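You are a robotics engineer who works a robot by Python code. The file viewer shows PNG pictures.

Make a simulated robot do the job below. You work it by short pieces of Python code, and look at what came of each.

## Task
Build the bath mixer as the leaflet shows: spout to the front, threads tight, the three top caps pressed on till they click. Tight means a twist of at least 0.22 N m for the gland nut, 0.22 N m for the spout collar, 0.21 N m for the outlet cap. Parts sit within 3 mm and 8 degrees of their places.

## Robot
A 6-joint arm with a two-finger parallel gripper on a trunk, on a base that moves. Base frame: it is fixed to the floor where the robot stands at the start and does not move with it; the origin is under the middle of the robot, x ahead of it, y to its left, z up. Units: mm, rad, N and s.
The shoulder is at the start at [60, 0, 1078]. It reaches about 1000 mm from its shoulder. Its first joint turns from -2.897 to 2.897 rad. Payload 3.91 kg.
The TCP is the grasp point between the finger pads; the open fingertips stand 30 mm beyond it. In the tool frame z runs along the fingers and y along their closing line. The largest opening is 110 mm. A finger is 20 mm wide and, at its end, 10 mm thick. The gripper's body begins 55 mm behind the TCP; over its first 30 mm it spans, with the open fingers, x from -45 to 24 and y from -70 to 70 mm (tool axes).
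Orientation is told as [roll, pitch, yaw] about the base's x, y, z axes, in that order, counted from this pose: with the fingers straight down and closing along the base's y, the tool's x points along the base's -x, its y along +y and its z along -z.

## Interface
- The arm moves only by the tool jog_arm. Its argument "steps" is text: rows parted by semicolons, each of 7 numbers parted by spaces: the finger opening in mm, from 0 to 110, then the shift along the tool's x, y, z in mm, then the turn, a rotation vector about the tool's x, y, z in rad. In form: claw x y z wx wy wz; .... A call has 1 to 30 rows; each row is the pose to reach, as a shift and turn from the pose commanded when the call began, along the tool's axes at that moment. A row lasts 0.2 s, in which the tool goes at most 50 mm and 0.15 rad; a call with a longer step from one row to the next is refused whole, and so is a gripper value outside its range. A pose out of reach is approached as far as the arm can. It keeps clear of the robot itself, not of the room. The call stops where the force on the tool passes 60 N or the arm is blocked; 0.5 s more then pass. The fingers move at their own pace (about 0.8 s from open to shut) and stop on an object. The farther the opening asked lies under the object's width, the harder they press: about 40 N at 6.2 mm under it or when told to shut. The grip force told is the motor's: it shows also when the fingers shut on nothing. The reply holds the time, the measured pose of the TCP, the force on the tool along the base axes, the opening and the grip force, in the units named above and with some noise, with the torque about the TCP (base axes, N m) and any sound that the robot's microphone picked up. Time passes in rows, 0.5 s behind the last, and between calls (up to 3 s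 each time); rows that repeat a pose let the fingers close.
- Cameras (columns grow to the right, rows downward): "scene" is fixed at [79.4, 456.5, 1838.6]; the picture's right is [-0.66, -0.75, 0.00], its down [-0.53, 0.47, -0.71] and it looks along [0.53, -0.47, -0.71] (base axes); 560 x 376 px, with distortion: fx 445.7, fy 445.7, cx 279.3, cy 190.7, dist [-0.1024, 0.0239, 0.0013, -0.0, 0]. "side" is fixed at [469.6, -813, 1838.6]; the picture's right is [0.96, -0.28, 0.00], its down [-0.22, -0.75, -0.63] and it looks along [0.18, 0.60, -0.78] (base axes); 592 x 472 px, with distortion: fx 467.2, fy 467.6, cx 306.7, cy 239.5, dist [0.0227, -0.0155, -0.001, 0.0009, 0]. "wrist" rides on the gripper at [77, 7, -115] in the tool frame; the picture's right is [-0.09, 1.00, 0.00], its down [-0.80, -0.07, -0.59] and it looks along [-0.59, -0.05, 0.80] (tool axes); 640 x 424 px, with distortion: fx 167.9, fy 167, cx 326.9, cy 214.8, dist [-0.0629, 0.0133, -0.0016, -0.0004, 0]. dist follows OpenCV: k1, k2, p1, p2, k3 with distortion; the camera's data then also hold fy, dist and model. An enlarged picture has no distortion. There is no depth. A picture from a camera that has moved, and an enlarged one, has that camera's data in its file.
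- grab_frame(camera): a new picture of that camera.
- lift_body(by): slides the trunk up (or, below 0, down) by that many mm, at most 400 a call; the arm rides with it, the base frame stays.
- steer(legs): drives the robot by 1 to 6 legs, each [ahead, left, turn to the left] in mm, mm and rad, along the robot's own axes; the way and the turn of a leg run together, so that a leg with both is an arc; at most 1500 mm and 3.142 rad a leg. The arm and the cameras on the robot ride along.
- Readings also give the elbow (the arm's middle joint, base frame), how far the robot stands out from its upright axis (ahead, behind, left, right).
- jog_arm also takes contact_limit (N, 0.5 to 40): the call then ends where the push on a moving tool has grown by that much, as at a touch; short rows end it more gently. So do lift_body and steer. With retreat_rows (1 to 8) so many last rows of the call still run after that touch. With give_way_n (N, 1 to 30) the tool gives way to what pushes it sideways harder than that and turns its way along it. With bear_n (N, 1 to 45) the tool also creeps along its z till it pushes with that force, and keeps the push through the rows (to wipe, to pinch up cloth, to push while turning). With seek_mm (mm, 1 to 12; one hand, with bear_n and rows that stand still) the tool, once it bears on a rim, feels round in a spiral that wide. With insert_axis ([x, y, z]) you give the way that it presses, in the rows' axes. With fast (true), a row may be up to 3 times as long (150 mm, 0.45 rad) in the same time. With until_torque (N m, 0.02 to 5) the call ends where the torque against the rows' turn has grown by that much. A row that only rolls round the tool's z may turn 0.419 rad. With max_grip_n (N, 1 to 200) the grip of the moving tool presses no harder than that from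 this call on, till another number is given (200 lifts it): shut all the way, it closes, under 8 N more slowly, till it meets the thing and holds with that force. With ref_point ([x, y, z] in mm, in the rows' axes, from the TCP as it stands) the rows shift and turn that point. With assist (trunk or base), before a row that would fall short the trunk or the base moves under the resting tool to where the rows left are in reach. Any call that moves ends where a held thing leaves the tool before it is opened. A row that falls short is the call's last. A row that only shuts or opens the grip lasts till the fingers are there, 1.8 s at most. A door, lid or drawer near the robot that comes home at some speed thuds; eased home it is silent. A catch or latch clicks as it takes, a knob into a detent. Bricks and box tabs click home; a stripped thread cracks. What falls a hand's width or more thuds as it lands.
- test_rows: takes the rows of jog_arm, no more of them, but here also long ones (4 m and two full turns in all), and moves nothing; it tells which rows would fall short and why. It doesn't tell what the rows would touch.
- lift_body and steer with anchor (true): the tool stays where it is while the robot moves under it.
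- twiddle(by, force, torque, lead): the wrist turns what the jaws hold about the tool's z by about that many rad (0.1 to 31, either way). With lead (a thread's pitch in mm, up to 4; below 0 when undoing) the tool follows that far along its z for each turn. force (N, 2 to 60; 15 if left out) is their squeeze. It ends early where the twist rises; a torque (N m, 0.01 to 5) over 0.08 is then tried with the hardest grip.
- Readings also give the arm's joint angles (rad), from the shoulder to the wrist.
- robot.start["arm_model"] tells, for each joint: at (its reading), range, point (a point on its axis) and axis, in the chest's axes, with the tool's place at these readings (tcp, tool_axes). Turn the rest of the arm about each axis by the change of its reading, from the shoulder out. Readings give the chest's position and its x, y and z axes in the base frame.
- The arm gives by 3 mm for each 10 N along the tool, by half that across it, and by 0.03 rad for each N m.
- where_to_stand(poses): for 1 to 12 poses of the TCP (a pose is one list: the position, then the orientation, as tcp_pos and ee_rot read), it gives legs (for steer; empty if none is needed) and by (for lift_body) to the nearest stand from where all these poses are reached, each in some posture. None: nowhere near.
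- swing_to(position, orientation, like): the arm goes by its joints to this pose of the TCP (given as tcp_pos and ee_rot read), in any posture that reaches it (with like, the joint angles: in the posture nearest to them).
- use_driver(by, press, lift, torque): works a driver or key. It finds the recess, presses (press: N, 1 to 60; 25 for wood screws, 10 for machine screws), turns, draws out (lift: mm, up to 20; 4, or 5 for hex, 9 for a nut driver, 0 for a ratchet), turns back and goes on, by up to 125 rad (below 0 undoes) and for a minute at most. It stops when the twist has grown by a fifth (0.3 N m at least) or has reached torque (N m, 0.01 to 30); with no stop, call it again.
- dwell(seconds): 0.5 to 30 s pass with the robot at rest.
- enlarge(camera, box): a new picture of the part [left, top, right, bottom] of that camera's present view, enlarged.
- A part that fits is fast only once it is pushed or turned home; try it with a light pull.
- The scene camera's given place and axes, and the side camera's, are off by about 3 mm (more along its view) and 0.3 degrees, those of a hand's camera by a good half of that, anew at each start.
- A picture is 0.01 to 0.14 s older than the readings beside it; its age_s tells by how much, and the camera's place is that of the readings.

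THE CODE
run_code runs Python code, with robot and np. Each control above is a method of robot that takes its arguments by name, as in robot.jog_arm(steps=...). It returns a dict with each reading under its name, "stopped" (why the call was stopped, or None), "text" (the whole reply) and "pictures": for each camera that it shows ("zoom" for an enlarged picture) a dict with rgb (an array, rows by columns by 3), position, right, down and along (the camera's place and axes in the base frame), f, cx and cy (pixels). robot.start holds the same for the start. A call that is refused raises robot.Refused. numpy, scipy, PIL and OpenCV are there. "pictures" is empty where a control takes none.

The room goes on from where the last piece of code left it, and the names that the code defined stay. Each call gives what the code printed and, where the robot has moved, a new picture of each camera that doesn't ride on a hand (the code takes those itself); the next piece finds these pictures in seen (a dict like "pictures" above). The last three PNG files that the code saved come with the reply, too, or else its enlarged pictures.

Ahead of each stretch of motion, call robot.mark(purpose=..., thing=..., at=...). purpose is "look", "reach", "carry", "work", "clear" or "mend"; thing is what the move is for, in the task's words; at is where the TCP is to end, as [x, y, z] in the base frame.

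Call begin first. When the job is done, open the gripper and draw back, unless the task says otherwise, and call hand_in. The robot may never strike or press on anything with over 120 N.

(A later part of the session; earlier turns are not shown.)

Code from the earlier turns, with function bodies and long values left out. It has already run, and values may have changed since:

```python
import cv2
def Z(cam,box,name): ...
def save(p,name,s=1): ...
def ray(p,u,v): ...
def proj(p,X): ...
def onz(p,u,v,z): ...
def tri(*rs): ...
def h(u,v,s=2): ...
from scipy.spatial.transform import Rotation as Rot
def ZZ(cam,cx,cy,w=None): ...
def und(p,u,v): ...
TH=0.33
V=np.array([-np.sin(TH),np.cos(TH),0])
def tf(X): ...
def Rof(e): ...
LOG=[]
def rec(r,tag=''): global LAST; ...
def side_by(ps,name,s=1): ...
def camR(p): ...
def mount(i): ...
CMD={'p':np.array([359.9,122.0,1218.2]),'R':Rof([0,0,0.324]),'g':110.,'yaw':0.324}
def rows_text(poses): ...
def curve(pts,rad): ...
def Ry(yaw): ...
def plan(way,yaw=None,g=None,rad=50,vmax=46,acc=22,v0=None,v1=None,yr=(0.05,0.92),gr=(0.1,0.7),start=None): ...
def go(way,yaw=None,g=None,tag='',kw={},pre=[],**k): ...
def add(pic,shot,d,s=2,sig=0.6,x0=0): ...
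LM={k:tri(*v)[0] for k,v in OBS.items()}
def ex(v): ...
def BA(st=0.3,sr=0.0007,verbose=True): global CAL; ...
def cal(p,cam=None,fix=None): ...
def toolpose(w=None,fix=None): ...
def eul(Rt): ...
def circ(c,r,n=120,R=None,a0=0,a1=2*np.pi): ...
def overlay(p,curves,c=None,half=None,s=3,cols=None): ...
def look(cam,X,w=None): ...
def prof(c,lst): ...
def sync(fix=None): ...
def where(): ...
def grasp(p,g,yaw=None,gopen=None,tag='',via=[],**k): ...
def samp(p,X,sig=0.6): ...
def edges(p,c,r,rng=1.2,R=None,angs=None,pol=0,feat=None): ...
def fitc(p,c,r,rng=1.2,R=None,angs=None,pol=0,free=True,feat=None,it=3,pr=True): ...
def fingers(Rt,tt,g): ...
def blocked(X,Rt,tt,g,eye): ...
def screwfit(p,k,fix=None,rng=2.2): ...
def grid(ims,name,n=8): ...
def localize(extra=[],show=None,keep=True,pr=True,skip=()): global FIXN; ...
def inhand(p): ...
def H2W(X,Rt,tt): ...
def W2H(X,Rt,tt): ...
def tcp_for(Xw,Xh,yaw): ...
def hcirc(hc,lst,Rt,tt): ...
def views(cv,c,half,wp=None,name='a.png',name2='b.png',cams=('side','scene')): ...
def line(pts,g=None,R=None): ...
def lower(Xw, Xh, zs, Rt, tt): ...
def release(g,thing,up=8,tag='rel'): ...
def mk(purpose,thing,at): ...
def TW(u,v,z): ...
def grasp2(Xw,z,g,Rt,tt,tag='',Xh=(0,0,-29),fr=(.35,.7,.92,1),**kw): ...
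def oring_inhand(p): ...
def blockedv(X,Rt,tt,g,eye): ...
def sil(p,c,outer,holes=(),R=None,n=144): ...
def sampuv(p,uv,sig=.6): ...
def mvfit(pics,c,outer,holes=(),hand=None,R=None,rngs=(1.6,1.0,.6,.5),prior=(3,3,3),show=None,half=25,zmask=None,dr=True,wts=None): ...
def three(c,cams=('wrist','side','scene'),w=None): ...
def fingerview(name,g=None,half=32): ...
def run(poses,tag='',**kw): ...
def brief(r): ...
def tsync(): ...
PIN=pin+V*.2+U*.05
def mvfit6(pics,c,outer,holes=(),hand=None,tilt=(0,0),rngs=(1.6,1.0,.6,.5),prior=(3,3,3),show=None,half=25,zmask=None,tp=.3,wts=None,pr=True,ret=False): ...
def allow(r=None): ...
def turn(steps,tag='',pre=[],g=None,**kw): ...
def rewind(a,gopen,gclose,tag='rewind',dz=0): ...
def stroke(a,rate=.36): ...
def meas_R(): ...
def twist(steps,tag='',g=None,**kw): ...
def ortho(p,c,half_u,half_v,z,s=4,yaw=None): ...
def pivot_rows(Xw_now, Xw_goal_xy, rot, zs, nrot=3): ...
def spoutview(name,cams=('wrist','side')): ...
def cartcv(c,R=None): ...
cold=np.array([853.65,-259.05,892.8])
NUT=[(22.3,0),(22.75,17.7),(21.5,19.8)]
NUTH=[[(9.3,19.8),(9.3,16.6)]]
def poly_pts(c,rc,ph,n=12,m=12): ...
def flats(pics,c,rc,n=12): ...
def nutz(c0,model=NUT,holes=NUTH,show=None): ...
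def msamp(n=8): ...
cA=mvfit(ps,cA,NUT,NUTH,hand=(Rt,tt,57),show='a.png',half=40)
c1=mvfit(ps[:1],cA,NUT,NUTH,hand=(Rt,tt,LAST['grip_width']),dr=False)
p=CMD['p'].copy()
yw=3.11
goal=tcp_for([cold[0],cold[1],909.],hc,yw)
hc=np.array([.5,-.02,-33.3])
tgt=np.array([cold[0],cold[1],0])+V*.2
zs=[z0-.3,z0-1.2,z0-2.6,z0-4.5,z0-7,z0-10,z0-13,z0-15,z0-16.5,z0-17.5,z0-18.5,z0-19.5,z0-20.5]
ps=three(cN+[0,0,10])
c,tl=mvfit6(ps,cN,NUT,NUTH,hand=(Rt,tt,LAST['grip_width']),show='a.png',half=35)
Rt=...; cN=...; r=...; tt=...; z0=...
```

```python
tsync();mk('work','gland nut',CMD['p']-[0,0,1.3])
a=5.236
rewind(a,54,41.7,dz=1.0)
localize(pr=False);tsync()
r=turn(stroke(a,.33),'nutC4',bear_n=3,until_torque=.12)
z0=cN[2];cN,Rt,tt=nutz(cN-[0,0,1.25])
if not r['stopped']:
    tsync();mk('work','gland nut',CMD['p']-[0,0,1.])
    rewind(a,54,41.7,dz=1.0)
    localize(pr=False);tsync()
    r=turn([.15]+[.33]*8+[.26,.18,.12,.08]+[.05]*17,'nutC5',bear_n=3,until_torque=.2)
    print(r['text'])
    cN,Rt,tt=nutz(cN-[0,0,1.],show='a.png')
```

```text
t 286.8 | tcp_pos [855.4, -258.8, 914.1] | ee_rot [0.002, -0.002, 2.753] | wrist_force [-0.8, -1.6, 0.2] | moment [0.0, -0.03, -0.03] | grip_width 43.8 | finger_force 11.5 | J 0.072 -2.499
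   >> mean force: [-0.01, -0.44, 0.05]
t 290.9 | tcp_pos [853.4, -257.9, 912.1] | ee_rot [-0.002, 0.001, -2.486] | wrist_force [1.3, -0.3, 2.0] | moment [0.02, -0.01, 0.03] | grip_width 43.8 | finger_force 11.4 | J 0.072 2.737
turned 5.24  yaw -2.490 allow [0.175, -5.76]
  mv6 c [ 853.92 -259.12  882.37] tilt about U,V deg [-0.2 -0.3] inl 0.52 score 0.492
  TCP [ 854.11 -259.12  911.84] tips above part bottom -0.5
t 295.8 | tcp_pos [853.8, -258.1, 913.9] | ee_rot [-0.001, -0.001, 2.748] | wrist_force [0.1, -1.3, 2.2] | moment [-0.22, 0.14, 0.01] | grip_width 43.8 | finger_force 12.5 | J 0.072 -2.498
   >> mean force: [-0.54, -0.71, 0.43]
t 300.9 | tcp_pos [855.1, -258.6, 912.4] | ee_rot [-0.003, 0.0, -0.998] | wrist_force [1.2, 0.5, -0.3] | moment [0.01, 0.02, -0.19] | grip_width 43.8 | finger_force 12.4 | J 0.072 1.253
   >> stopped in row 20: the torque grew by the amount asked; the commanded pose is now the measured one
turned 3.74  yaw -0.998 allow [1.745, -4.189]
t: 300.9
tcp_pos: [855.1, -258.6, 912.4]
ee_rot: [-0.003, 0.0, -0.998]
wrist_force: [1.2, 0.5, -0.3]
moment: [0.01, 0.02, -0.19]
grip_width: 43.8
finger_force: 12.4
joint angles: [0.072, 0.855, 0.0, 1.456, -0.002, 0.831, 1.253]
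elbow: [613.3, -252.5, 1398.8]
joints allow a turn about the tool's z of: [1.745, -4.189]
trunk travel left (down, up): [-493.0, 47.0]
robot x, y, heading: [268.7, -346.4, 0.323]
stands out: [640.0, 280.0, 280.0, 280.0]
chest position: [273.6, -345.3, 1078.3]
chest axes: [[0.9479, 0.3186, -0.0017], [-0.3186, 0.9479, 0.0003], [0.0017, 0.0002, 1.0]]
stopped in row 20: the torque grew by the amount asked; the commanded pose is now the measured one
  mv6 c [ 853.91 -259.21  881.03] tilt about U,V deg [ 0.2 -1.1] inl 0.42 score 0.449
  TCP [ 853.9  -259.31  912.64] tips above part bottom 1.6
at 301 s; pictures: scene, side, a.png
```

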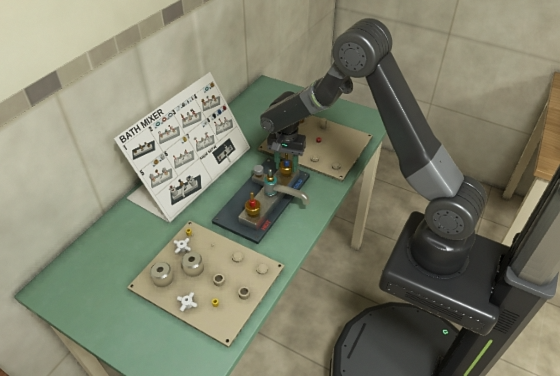

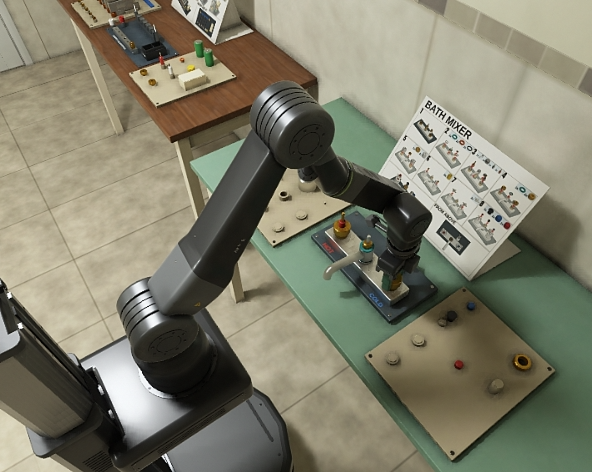

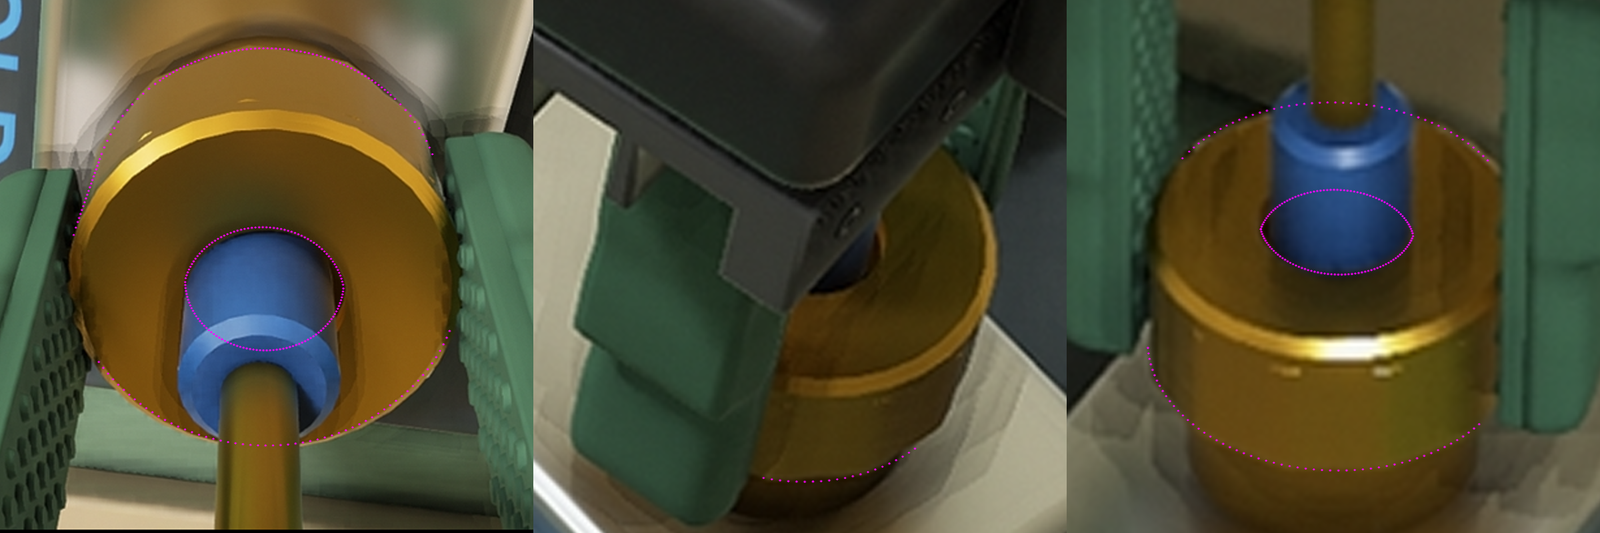

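```python
CMD['R']=meas_R();tsync()
mk('work','gland nut',CMD['p'])
def snug(g,tag,first=.016,goal=.29,nmax=8):
    a=first
    for i in range(nmax):
        r=twist([a/3]*3+[0],tag,g=g if i==0 else None)
        m=r['moment'][2]
        if m>=goal or r['stopped']: break
        a=float(np.clip((goal+.06-m)*.055,.008,.03))
    return r
r=snug(40.4,'nutC_snug',first=.02)
ms=msamp(1)
```

```text
t 302.3 | tcp_pos [855.1, -258.6, 912.5] | ee_rot [-0.003, 0.0, -0.998] | wrist_force [-2.2, 0.4, 0.2] | moment [0.04, -0.24, 0.26] | grip_width 43.6 | finger_force 23.2 | J 0.072 1.251
J7 moved -0.002  yaw -1.018 allow [1.745, -4.189]
t 303.2 | tcp_pos [855.1, -258.6, 912.4] | ee_rot [-0.002, 0.0, -1.005] | wrist_force [-1.8, -1.7, -0.3] | moment [-0.07, 0.04, 0.29] | grip_width 43.6 | finger_force 23.2 | J 0.072 1.258
J7 moved 0.007  yaw -1.026 allow [1.745, -4.189]
Mz [0.11] mean [-0.14  0.37  0.11] sd [0. 0. 0.] J7 1.262 w 43.6 23.3
at 304 s; pictures: scene, side
```

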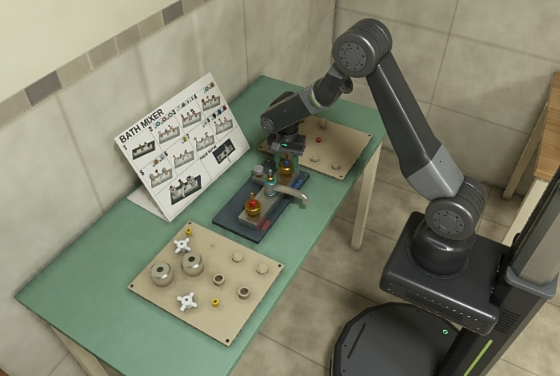

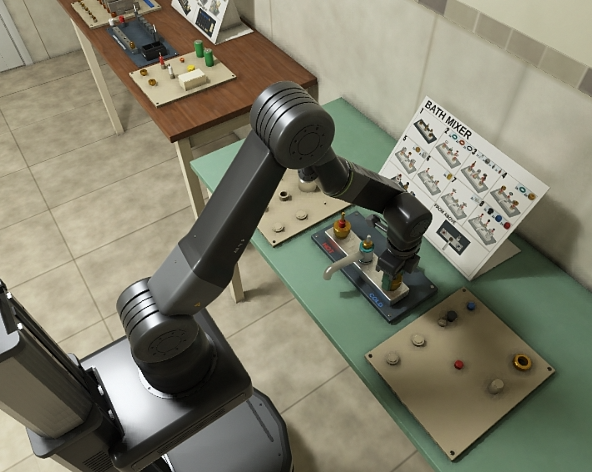

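```python
r=twist([.006,.006,.006,0],'nutC_snug2')
ms=msamp(1)
# collar measurement with the fixed cameras
cC=LM['collar'].copy()
ps2=three(cC-[0,0,7],cams=('side','scene'))
side_by([overlay(p,[circ(cC,19),circ(cC,11)],cC-[0,0,7],35) for p in ps2],'a.png')
wp=robot.grab_frame(camera='wrist')['pictures']['wrist'];save(wp,'b.png',2)
```

```text
t 304.6 | tcp_pos [855.1, -258.6, 912.4] | ee_rot [-0.003, 0.002, -1.027] | wrist_force [-1.0, -2.2, -0.3] | moment [-0.05, 0.1, 0.32] | grip_width 43.6 | finger_force 23.4 | J 0.072 1.279
J7 moved 0.021  yaw -1.044 allow [1.571, -4.189]
Mz [0.23] mean [ 0.11 -0.41  0.23] sd [0. 0. 0.] J7 1.281 w 43.6 23.5
at 305 s; pictures: scene, side, a.png, b.png
```

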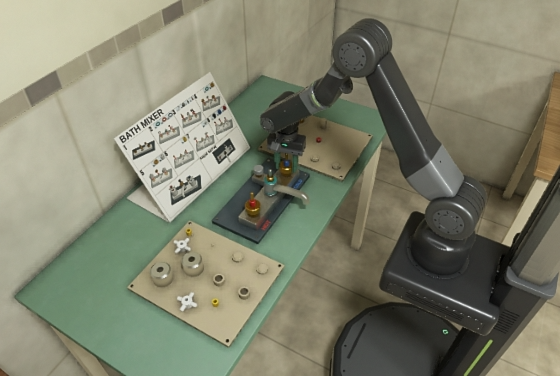

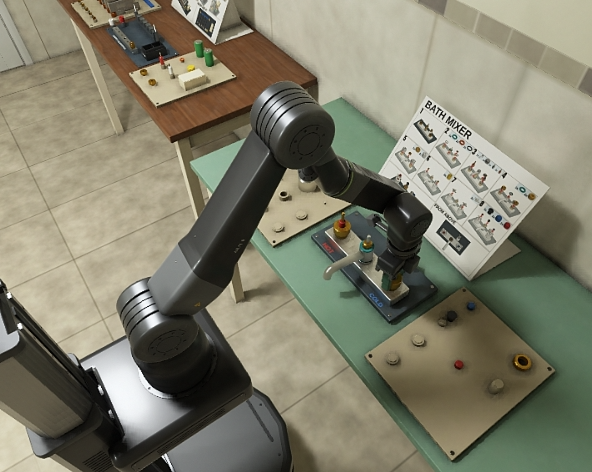

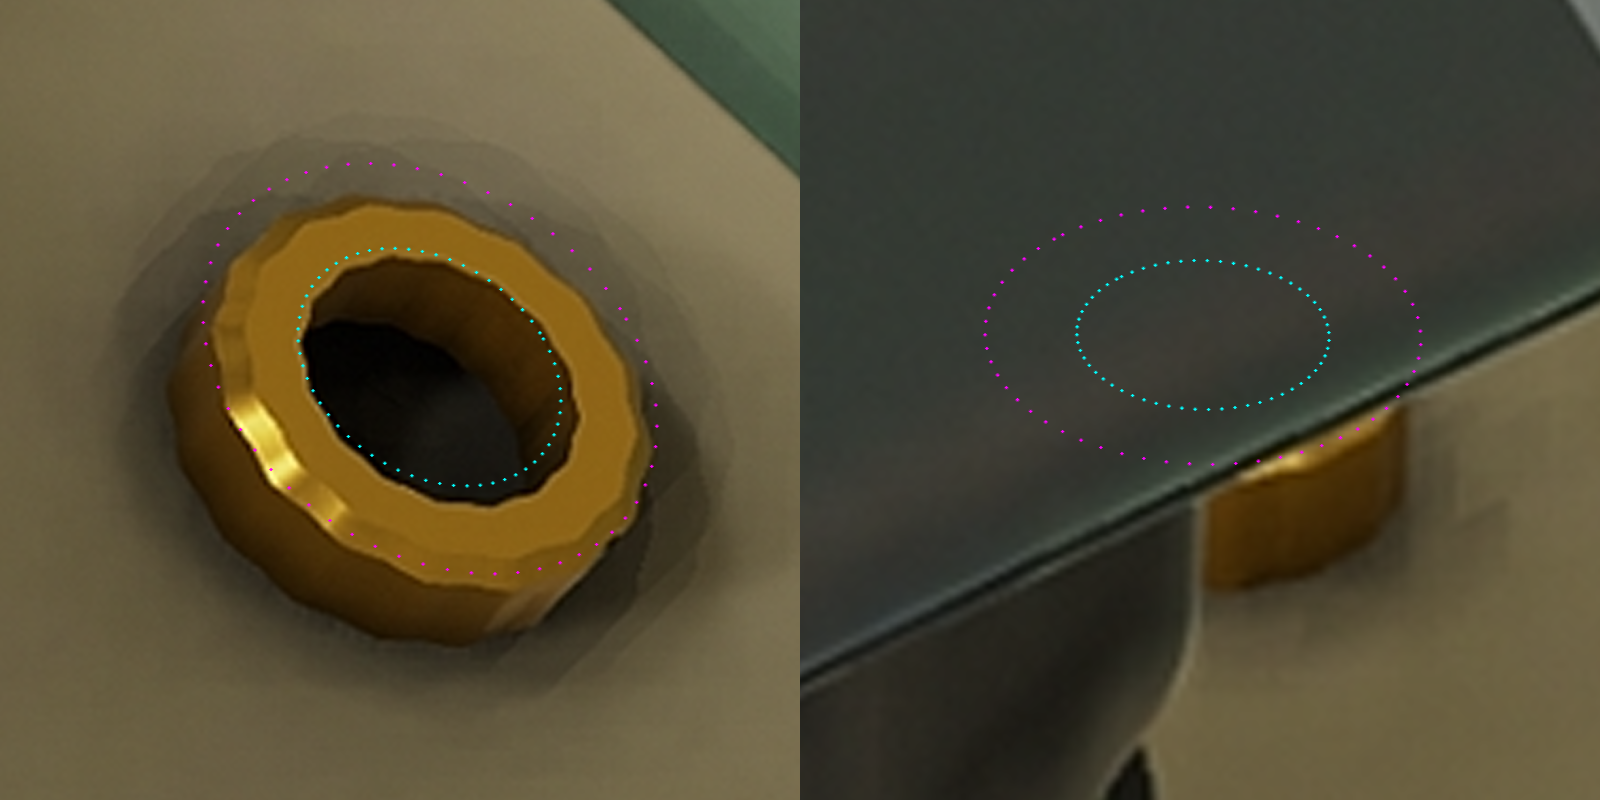

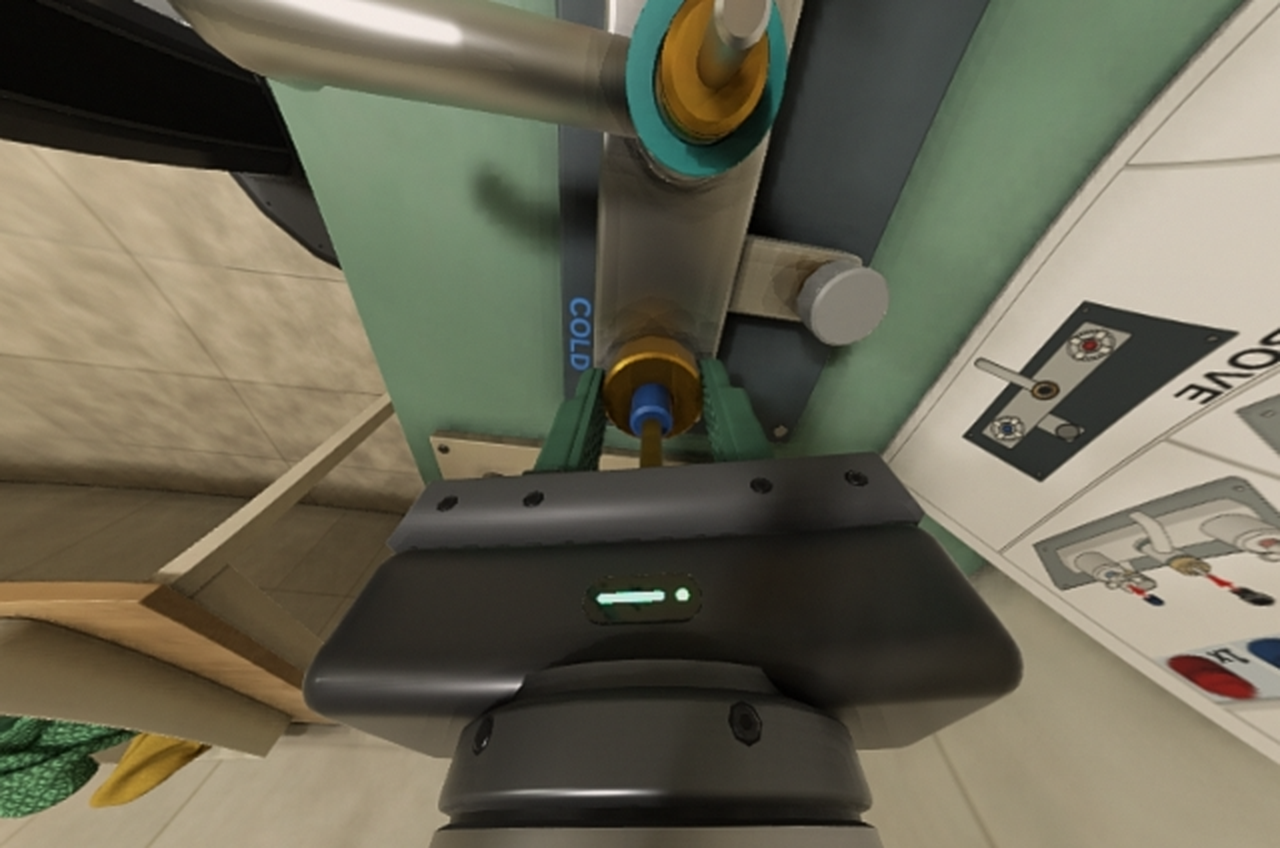

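```python
Rt,tt=localize()
pz=ZZ('wrist',545,195,150)
im=np.ascontiguousarray(np.rot90(pz['rgb'],1));save(im,'a.png',2)
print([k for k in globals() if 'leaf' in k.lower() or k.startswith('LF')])
pz2=ZZ('wrist',545,195,107)
pz2=cal(pz2,fix=CAL['shot'].get(len(LOG)-1))
# rectify on the leaflet plane
A=TW(210,0,822);B=TW(360,0,1080);e2=(B-A)/np.linalg.norm(B-A);e1=-V
n=np.cross(e1,e2)
d=pz2['along'];X0=pz2['position']+d*((A-pz2['position'])@n)/(d@n)
a=np.arange(-65,65,.1);b=np.arange(50,-50,-.1)
X=X0+a[None,:,None]*e1+b[:,None,None]*e2
pzc=cal(pz,fix=CAL['shot'].get(len(LOG)-1))
uv=proj(pzc,X).astype(np.float32);save(cv2.remap(pz['rgb'],uv[...,0],uv[...,1],cv2.INTER_CUBIC),'b.png')
```

```text
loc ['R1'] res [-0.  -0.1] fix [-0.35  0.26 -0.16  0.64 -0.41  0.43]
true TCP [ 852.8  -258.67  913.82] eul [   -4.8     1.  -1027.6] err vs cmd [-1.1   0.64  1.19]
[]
at 305 s; pictures: a.png, b.png
```

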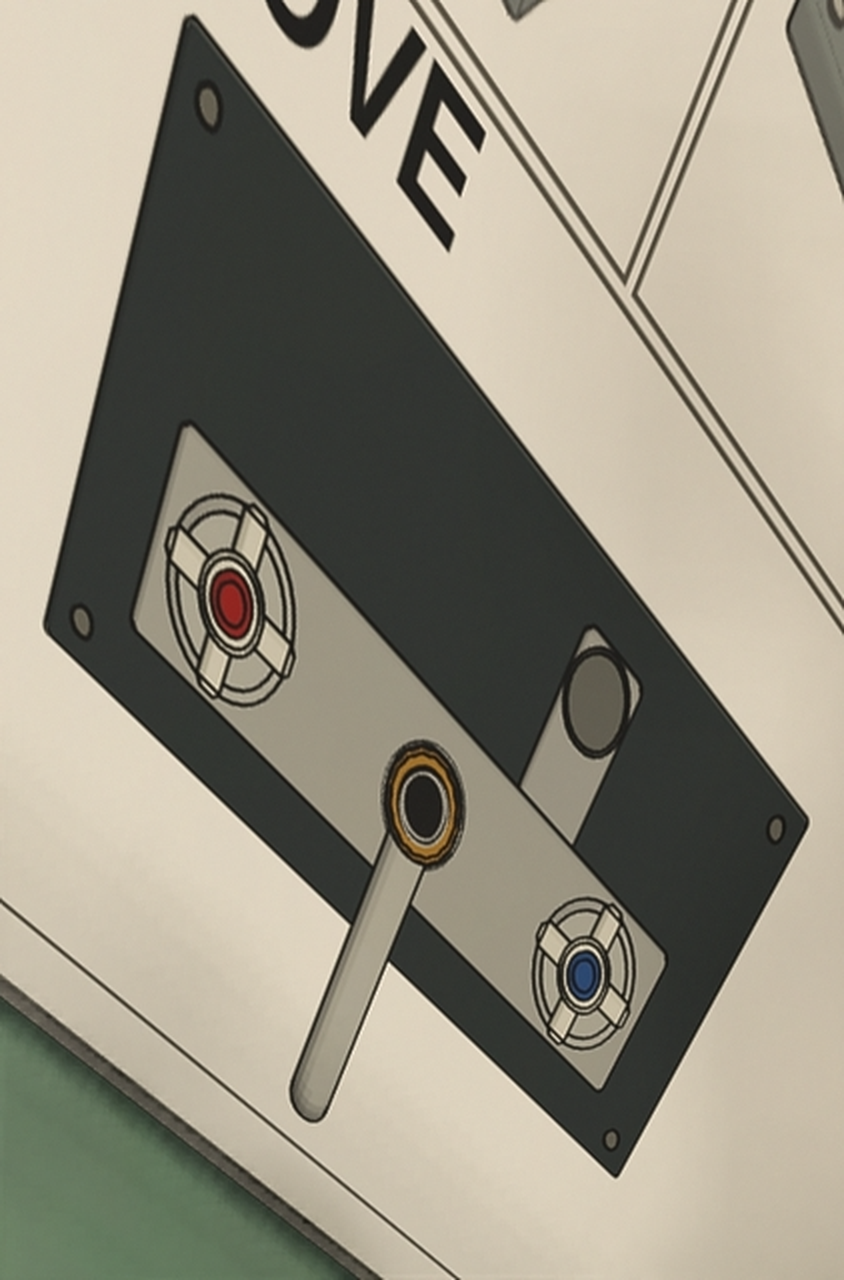

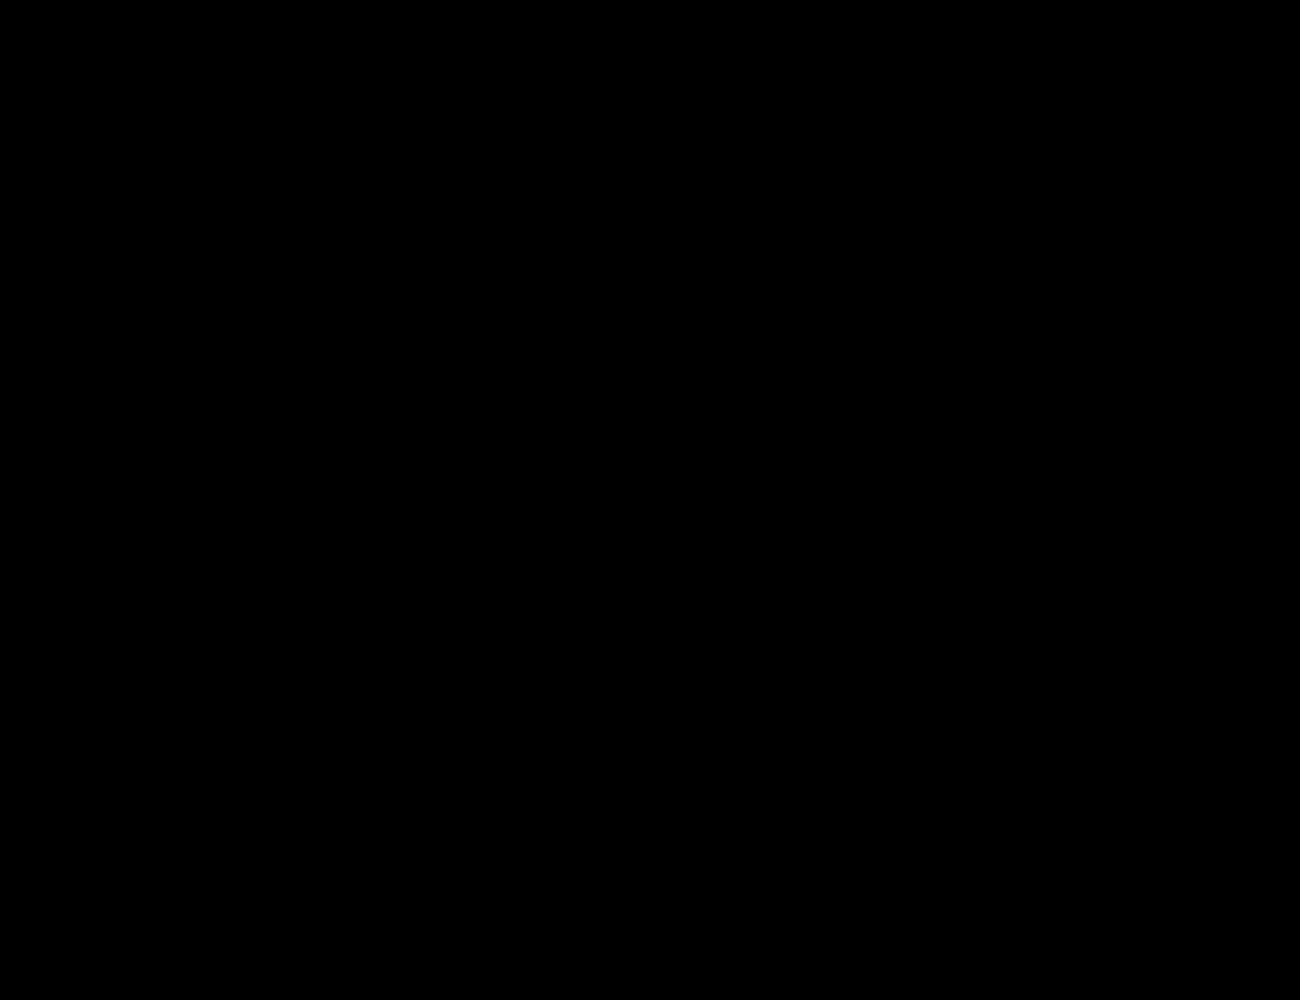

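```python
p=ps2[0]
c0=np.array([1065.,-519.5,845.5])
for z in (844.5,845.5,846.5):
    c0[2]=z
    print(z); o=fitc(p,c0,11.5,rng=2.5)
    print(o)
```

```text
844.5
  fit c [1066.6 -519.   844.5] r 11.46 mad 0.078 inl 0.95
(array([1066.6, -519. ,  844.5]), np.float64(11.463726457774035))
845.5
  fit c [1066.   -519.29  845.5 ] r 11.45 mad 0.081 inl 0.95
(array([1066.  , -519.29,  845.5 ]), np.float64(11.450471889302168))
846.5
  fit c [1065.4  -519.59  846.5 ] r 11.44 mad 0.082 inl 0.95
(array([1065.4 , -519.59,  846.5 ]), np.float64(11.439208530224027))
at 305 s; pictures: none, as the robot has not moved
```

```python
best=[]
for h in (12.5,13,13.5,14,14.5,15):
    for ro in (17.6,18,18.4):
        c=np.array([1066.6,-519.,844.5])+(831.7+h-844.5)*np.array([-.6,-.295,1])-[0,0,h]
        X,N=sil(p,c,[(ro,0),(ro,h-1.6),(ro-1.2,h)],[[(11.45,h),(11.45,0)]])
        uv=proj(p,X);k=p['f']/((c-p['position'])@p['along'])
        I0=np.log(sampuv(p,uv-N*k*.25)+12);I1=np.log(sampuv(p,uv+N*k*.25)+12)
        best.append((np.linalg.norm(I0-I1,axis=1).mean(),h,ro,c))
best.sort(key=lambda t:-t[0])
for b in best[:5]: print(b)
_,h,ro,cC=best[0]
COL=[(ro,0),(ro,h-1.6),(ro-1.2,h)];COLH=[[(11.45,h),(11.45,0)]]
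cC=mvfit([p],cC,COL,COLH,prior=(3,3,.01),show='a.png',half=28)
for n in (12,14,16,18,20):
    print(n);flats([p],cC+[0,0,.2],ro+.2,n=n)
save(ortho(p,cC,24,24,cC[2]+h,s=18,yaw=np.pi/2),'b.png')
```

```text
(np.float64(0.6434051154603783), 13, 18.4, array([1066.48, -519.06,  831.7 ]))
(np.float64(0.6392070798713773), 13.5, 18.4, array([1066.18, -519.21,  831.7 ]))
(np.float64(0.6318389576629921), 13.5, 18, array([1066.18, -519.21,  831.7 ]))
(np.float64(0.6166988152085904), 13, 18, array([1066.48, -519.06,  831.7 ]))
(np.float64(0.6147073974187164), 14, 18, array([1065.88, -519.35,  831.7 ]))
  mv c [1066.4  -519.27  831.7 ] dr -0.27 inl 0.43
12
  flats at 9.5 0.488 0.44
14
  flats at 23.0 0.538 0.481
16
  flats at 21.5 0.576 0.476
18
  flats at 3.0000000000000004 0.566 0.499
20
  flats at 16.5 0.544 0.534
at 305 s; pictures: a.png, b.png
```

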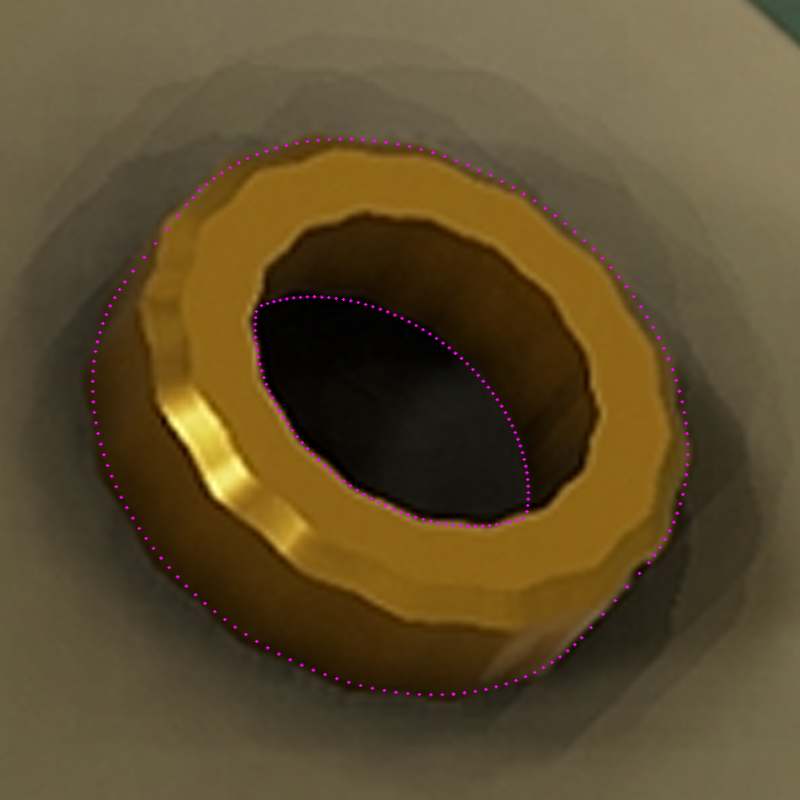

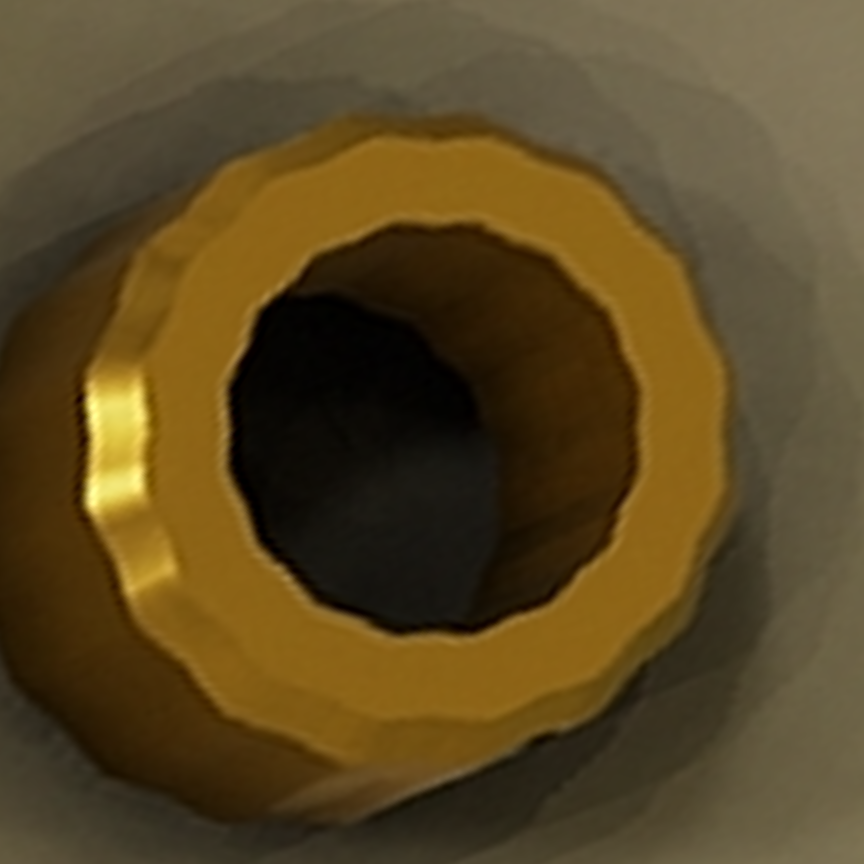

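```python
CMD['R']=meas_R();tsync()
release(54,'gland nut',up=8)
Rt,tt=localize(pr=False);CMD['R']=meas_R();CMD['yaw']=eul(CMD['R'])[2];tsync();print(eul(CMD['R']))
p=CMD['p'].copy();goal=np.array([cC[0],cC[1],882.])
mk('reach','spout collar',[cC[0],cC[1],864.3])
d=(goal-p)*[1,1,0];d/=np.linalg.norm(d)
r=go([p+[0,0,28],p+d*70+[0,0,32],[goal[0],goal[1],930],goal],yaw=1.117,g=48,rad=[20,40,40],yr=(.17,.93),gr=(.3,.7),tag='hov_col')
Rt,tt=localize()
ps=three(cC+[0,0,6])
COL=[(18.15,0),(18.15,11.4),(17,13)];COLH=[[(11.45,13),(11.45,0)]]
cC=mvfit(ps,cC,COL,COLH,hand=(Rt,tt,48),show='a.png',half=32)
print(W2H(cC,Rt,tt))
ph=flats(ps,cC+[0,0,.3],18.5,n=16)
save(ortho(ps[0],cC,24,24,cC[2]+13,s=18,yaw=TH),'b.png')
```

```text
t 306.3 | tcp_pos [853.0, -258.4, 920.2] | ee_rot [-0.002, -0.006, -1.03] | wrist_force [-0.1, 0.6, -0.6] | moment [0.03, 0.01, 0.02] | grip_width 53.8 | finger_force 0.0 | J 0.068 1.292
[-0.   -0.01 -1.03]
rows 19
t 310.9 | tcp_pos [1066.7, -520.6, 880.9] | ee_rot [0.009, -0.004, 1.114] | wrist_force [-0.3, -0.6, 0.7] | moment [-0.01, 0.01, 0.02] | grip_width 47.7 | finger_force 0.0 | J 0.496 -1.285
  rej scrHF [4.7  0.43 0.06]
loc ['R3', 'scrCF'] res [ 0.  -0.2 -0.1  0.1] fix [ 0.17 -0.22 -0.62  0.41 -1.51  1.44]
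true TCP [1065.94 -520.6   879.08] eul [   9.4   -3.1 1110.4] err vs cmd [-0.46 -1.33 -2.92]
  mv c [1066.09 -519.45  832.18] dr -0.05 inl 0.50
[  0.95  -0.07 -46.91]
  flats at 0.5 0.574 0.443
  flats at 0.0 0.562 0.45
  flats at 2.0 0.501 0.471
at 311 s; pictures: scene, side, a.png, b.png
```

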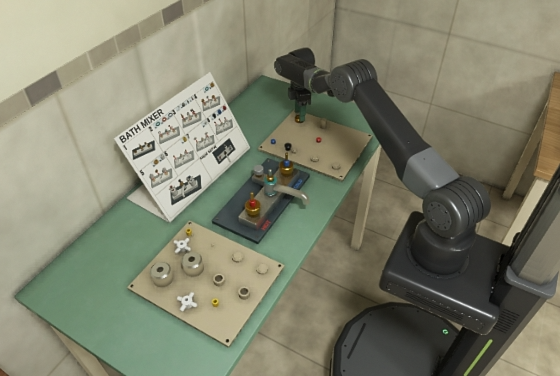

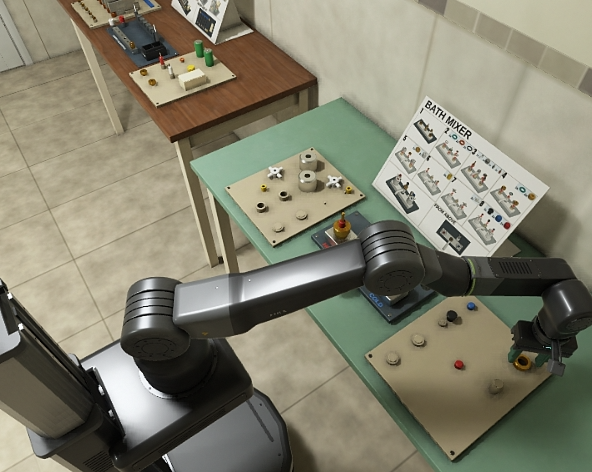

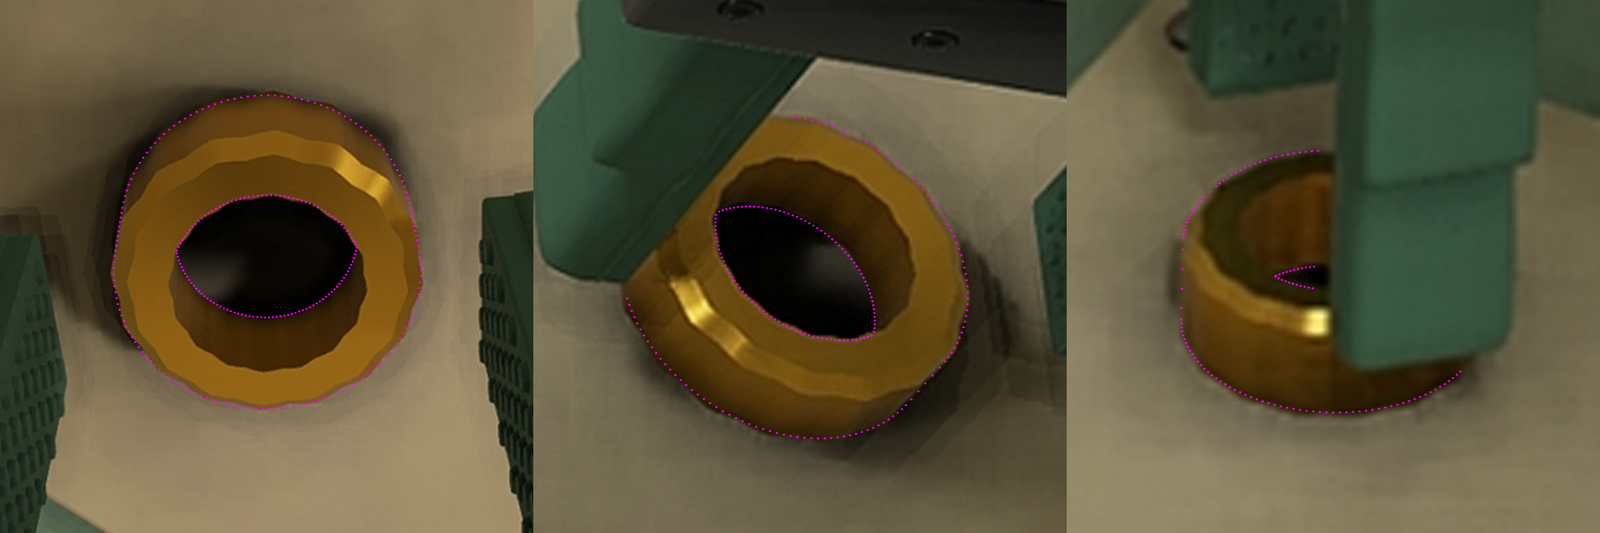

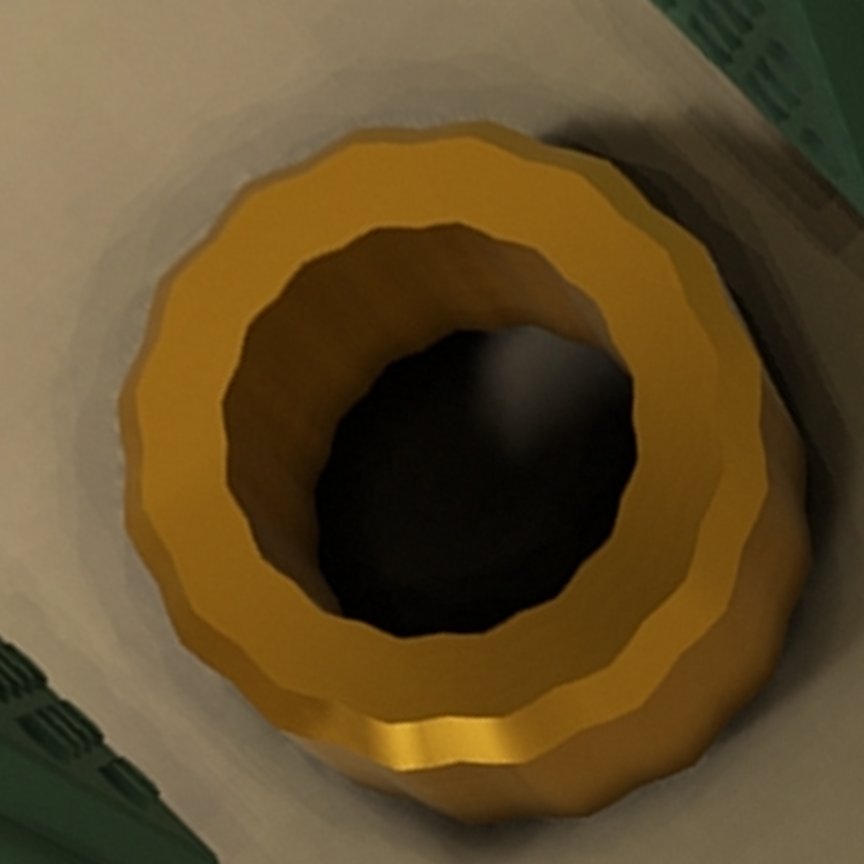

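```python
def graspY(Xw,z,g,yaw,Rt,tt,tag='',fr=(.25,.55,.8,.95,1),**kw):
    CMD['R']=meas_R();CMD['p']=tt.copy();R1=Ry(yaw);w=Rot.from_matrix(R1@CMD['R'].T).as_rotvec()
    ps=[]
    for i,f in enumerate(fr):
        h=min(1,(i+1)/3);xy=tt[:2]+(np.array(Xw[:2])-tt[:2])*min(1,(i+1)/2)
        ps.append((CMD['g'],np.r_[xy,tt[2]+(z-tt[2])*f],ex(w*h)@CMD['R']))
    ps.append((g,ps[-1][1],ps[-1][2]))
    r=run(ps,tag,**kw);CMD['yaw']=yaw;return r
r=graspY(cC,864.4,0,1.383,Rt,tt,'grasp_col')
Rt,tt=localize()
ps=three(cC+[0,0,6])
c,tl=mvfit6(ps,cC,COL,COLH,hand=(Rt,tt,LAST['grip_width']),show='a.png',half=30)
hc=W2H(c,Rt,tt);print(hc)
```

```text
t 312.9 | tcp_pos [1066.7, -518.6, 866.3] | ee_rot [-0.001, 0.001, 1.382] | wrist_force [0.1, 0.9, 0.6] | moment [0.01, 0.03, -0.03] | grip_width 35.7 | finger_force 40.2 | J 0.492 -1.55
loc ['R3', 'scrCF', 'R1'] res [-0.1  0.1 -0.3 -2.   0.3  1.1] fix [-0.06  0.33  0.71  6.96  1.57  2.91]
true TCP [1066.27 -519.35  865.39] eul [   2.     6.9 1380.6] err vs cmd [0.18 0.1  0.99]
  mv6 c [1066.19 -519.88  832.16] tilt about U,V deg [-0.4  0.9] inl 0.53 score 0.553
[ -0.31  -0.08 -33.23]
at 313 s; pictures: scene, side, a.png
```

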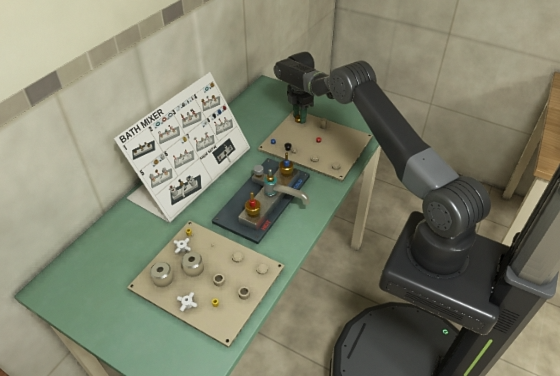

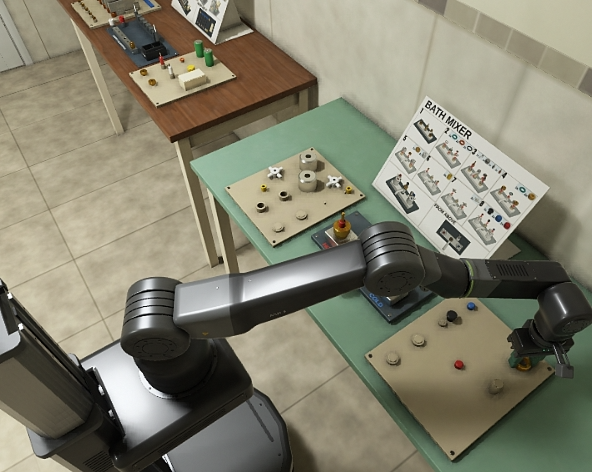

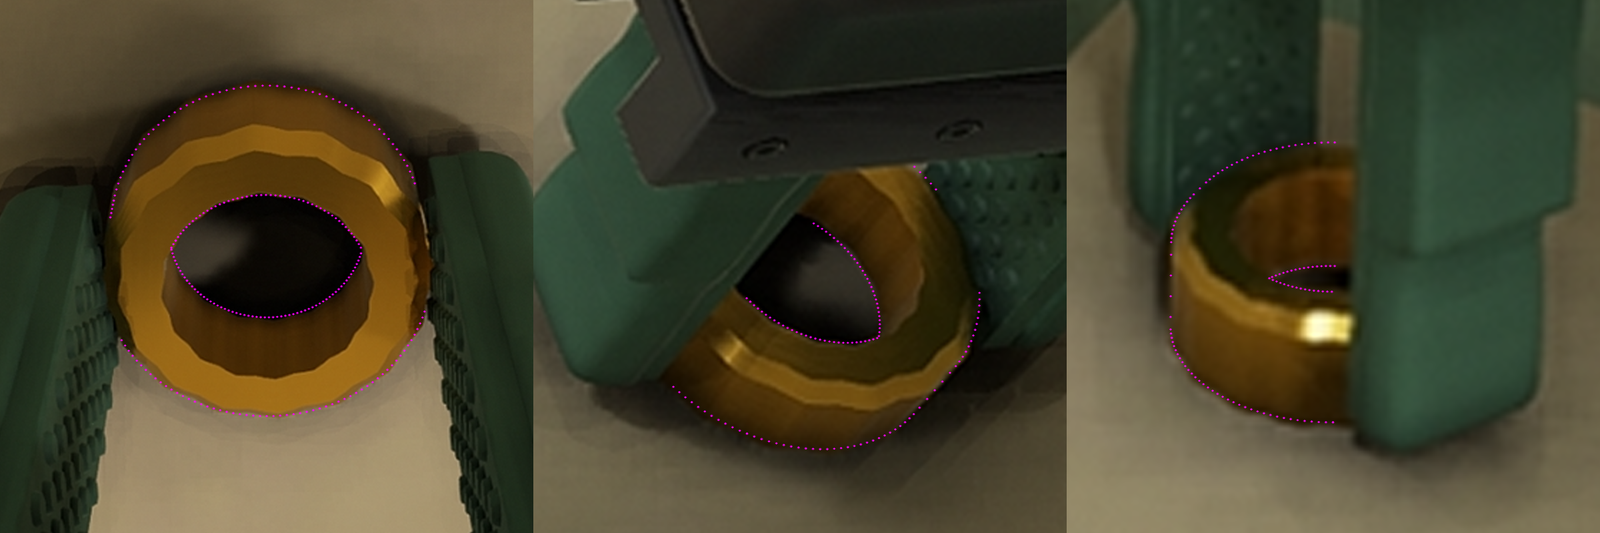

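```python
hc=np.array([-.3,-.05,-33.2])
CMD['p']=np.array([1066.3,-519.4,865.4]);p=CMD['p'].copy()
yw=3.29
goal=tcp_for([PIN[0],PIN[1],937.],hc,yw);print(goal)
mk('carry','spout collar',goal-[0,0,11])
r=go([p+[0,0,80],[930,-322,1008],[goal[0],goal[1],1012],goal],yaw=yw,rad=[55,70,26],v0=8,v1=9,yr=(.06,.86),tag='col_post')
Rt,tt=localize()
cN=H2W(hc,Rt,tt);print(cN)
ps=three(cN+[0,0,6])
c,tl=mvfit6(ps,cN,COL,COLH,hand=(Rt,tt,LAST['grip_width']),show='a.png',half=32)
print(W2H(c,Rt,tt))
cp=mvfit(ps,[PIN[0],PIN[1],957],[(4,-3.5),(4,-.6),(3.4,0)],hand=(Rt,tt,LAST['grip_width']),zmask=lambda X:X[:,2]>-3,show='b.png',half=14)
```

```text
[ 821.21 -164.19  970.2 ]
rows 21
t 315.0 | tcp_pos [1019.9, -453.0, 965.0] | ee_rot [-0.004, 0.003, 1.905] | wrist_force [-0.2, 0.3, -0.1] | moment [0.0, -0.02, -0.03] | grip_width 0.1 | finger_force 30.1 | J 0.41 -1.991
   >> stopped in row 9: the held thing left the tool; the commanded pose is now the measured one
  rej R4 [4.99 0.67 2.66]
loc ['R3', 'R1'] res [ 0.2 -0.1  0.  -0. ] fix [-0.94 -1.06 -0.19  0.92  1.18  1.07]
true TCP [1019.17 -453.24  965.2 ] eul [  -4.3    0.8 1904.8] err vs cmd [ 36.94 -55.6  -18.81]
[1019.45 -453.49  932.  ]
  mv6 c [1019.12 -452.94  932.78] tilt about U,V deg [5.6 3.4] inl 0.40 score 0.035
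[  0.33   0.08 -32.42]
  mv c [ 822.09 -163.98  960.19] dr -0.52 inl 0.64
at 315 s; pictures: scene, side, a.png, b.png
```

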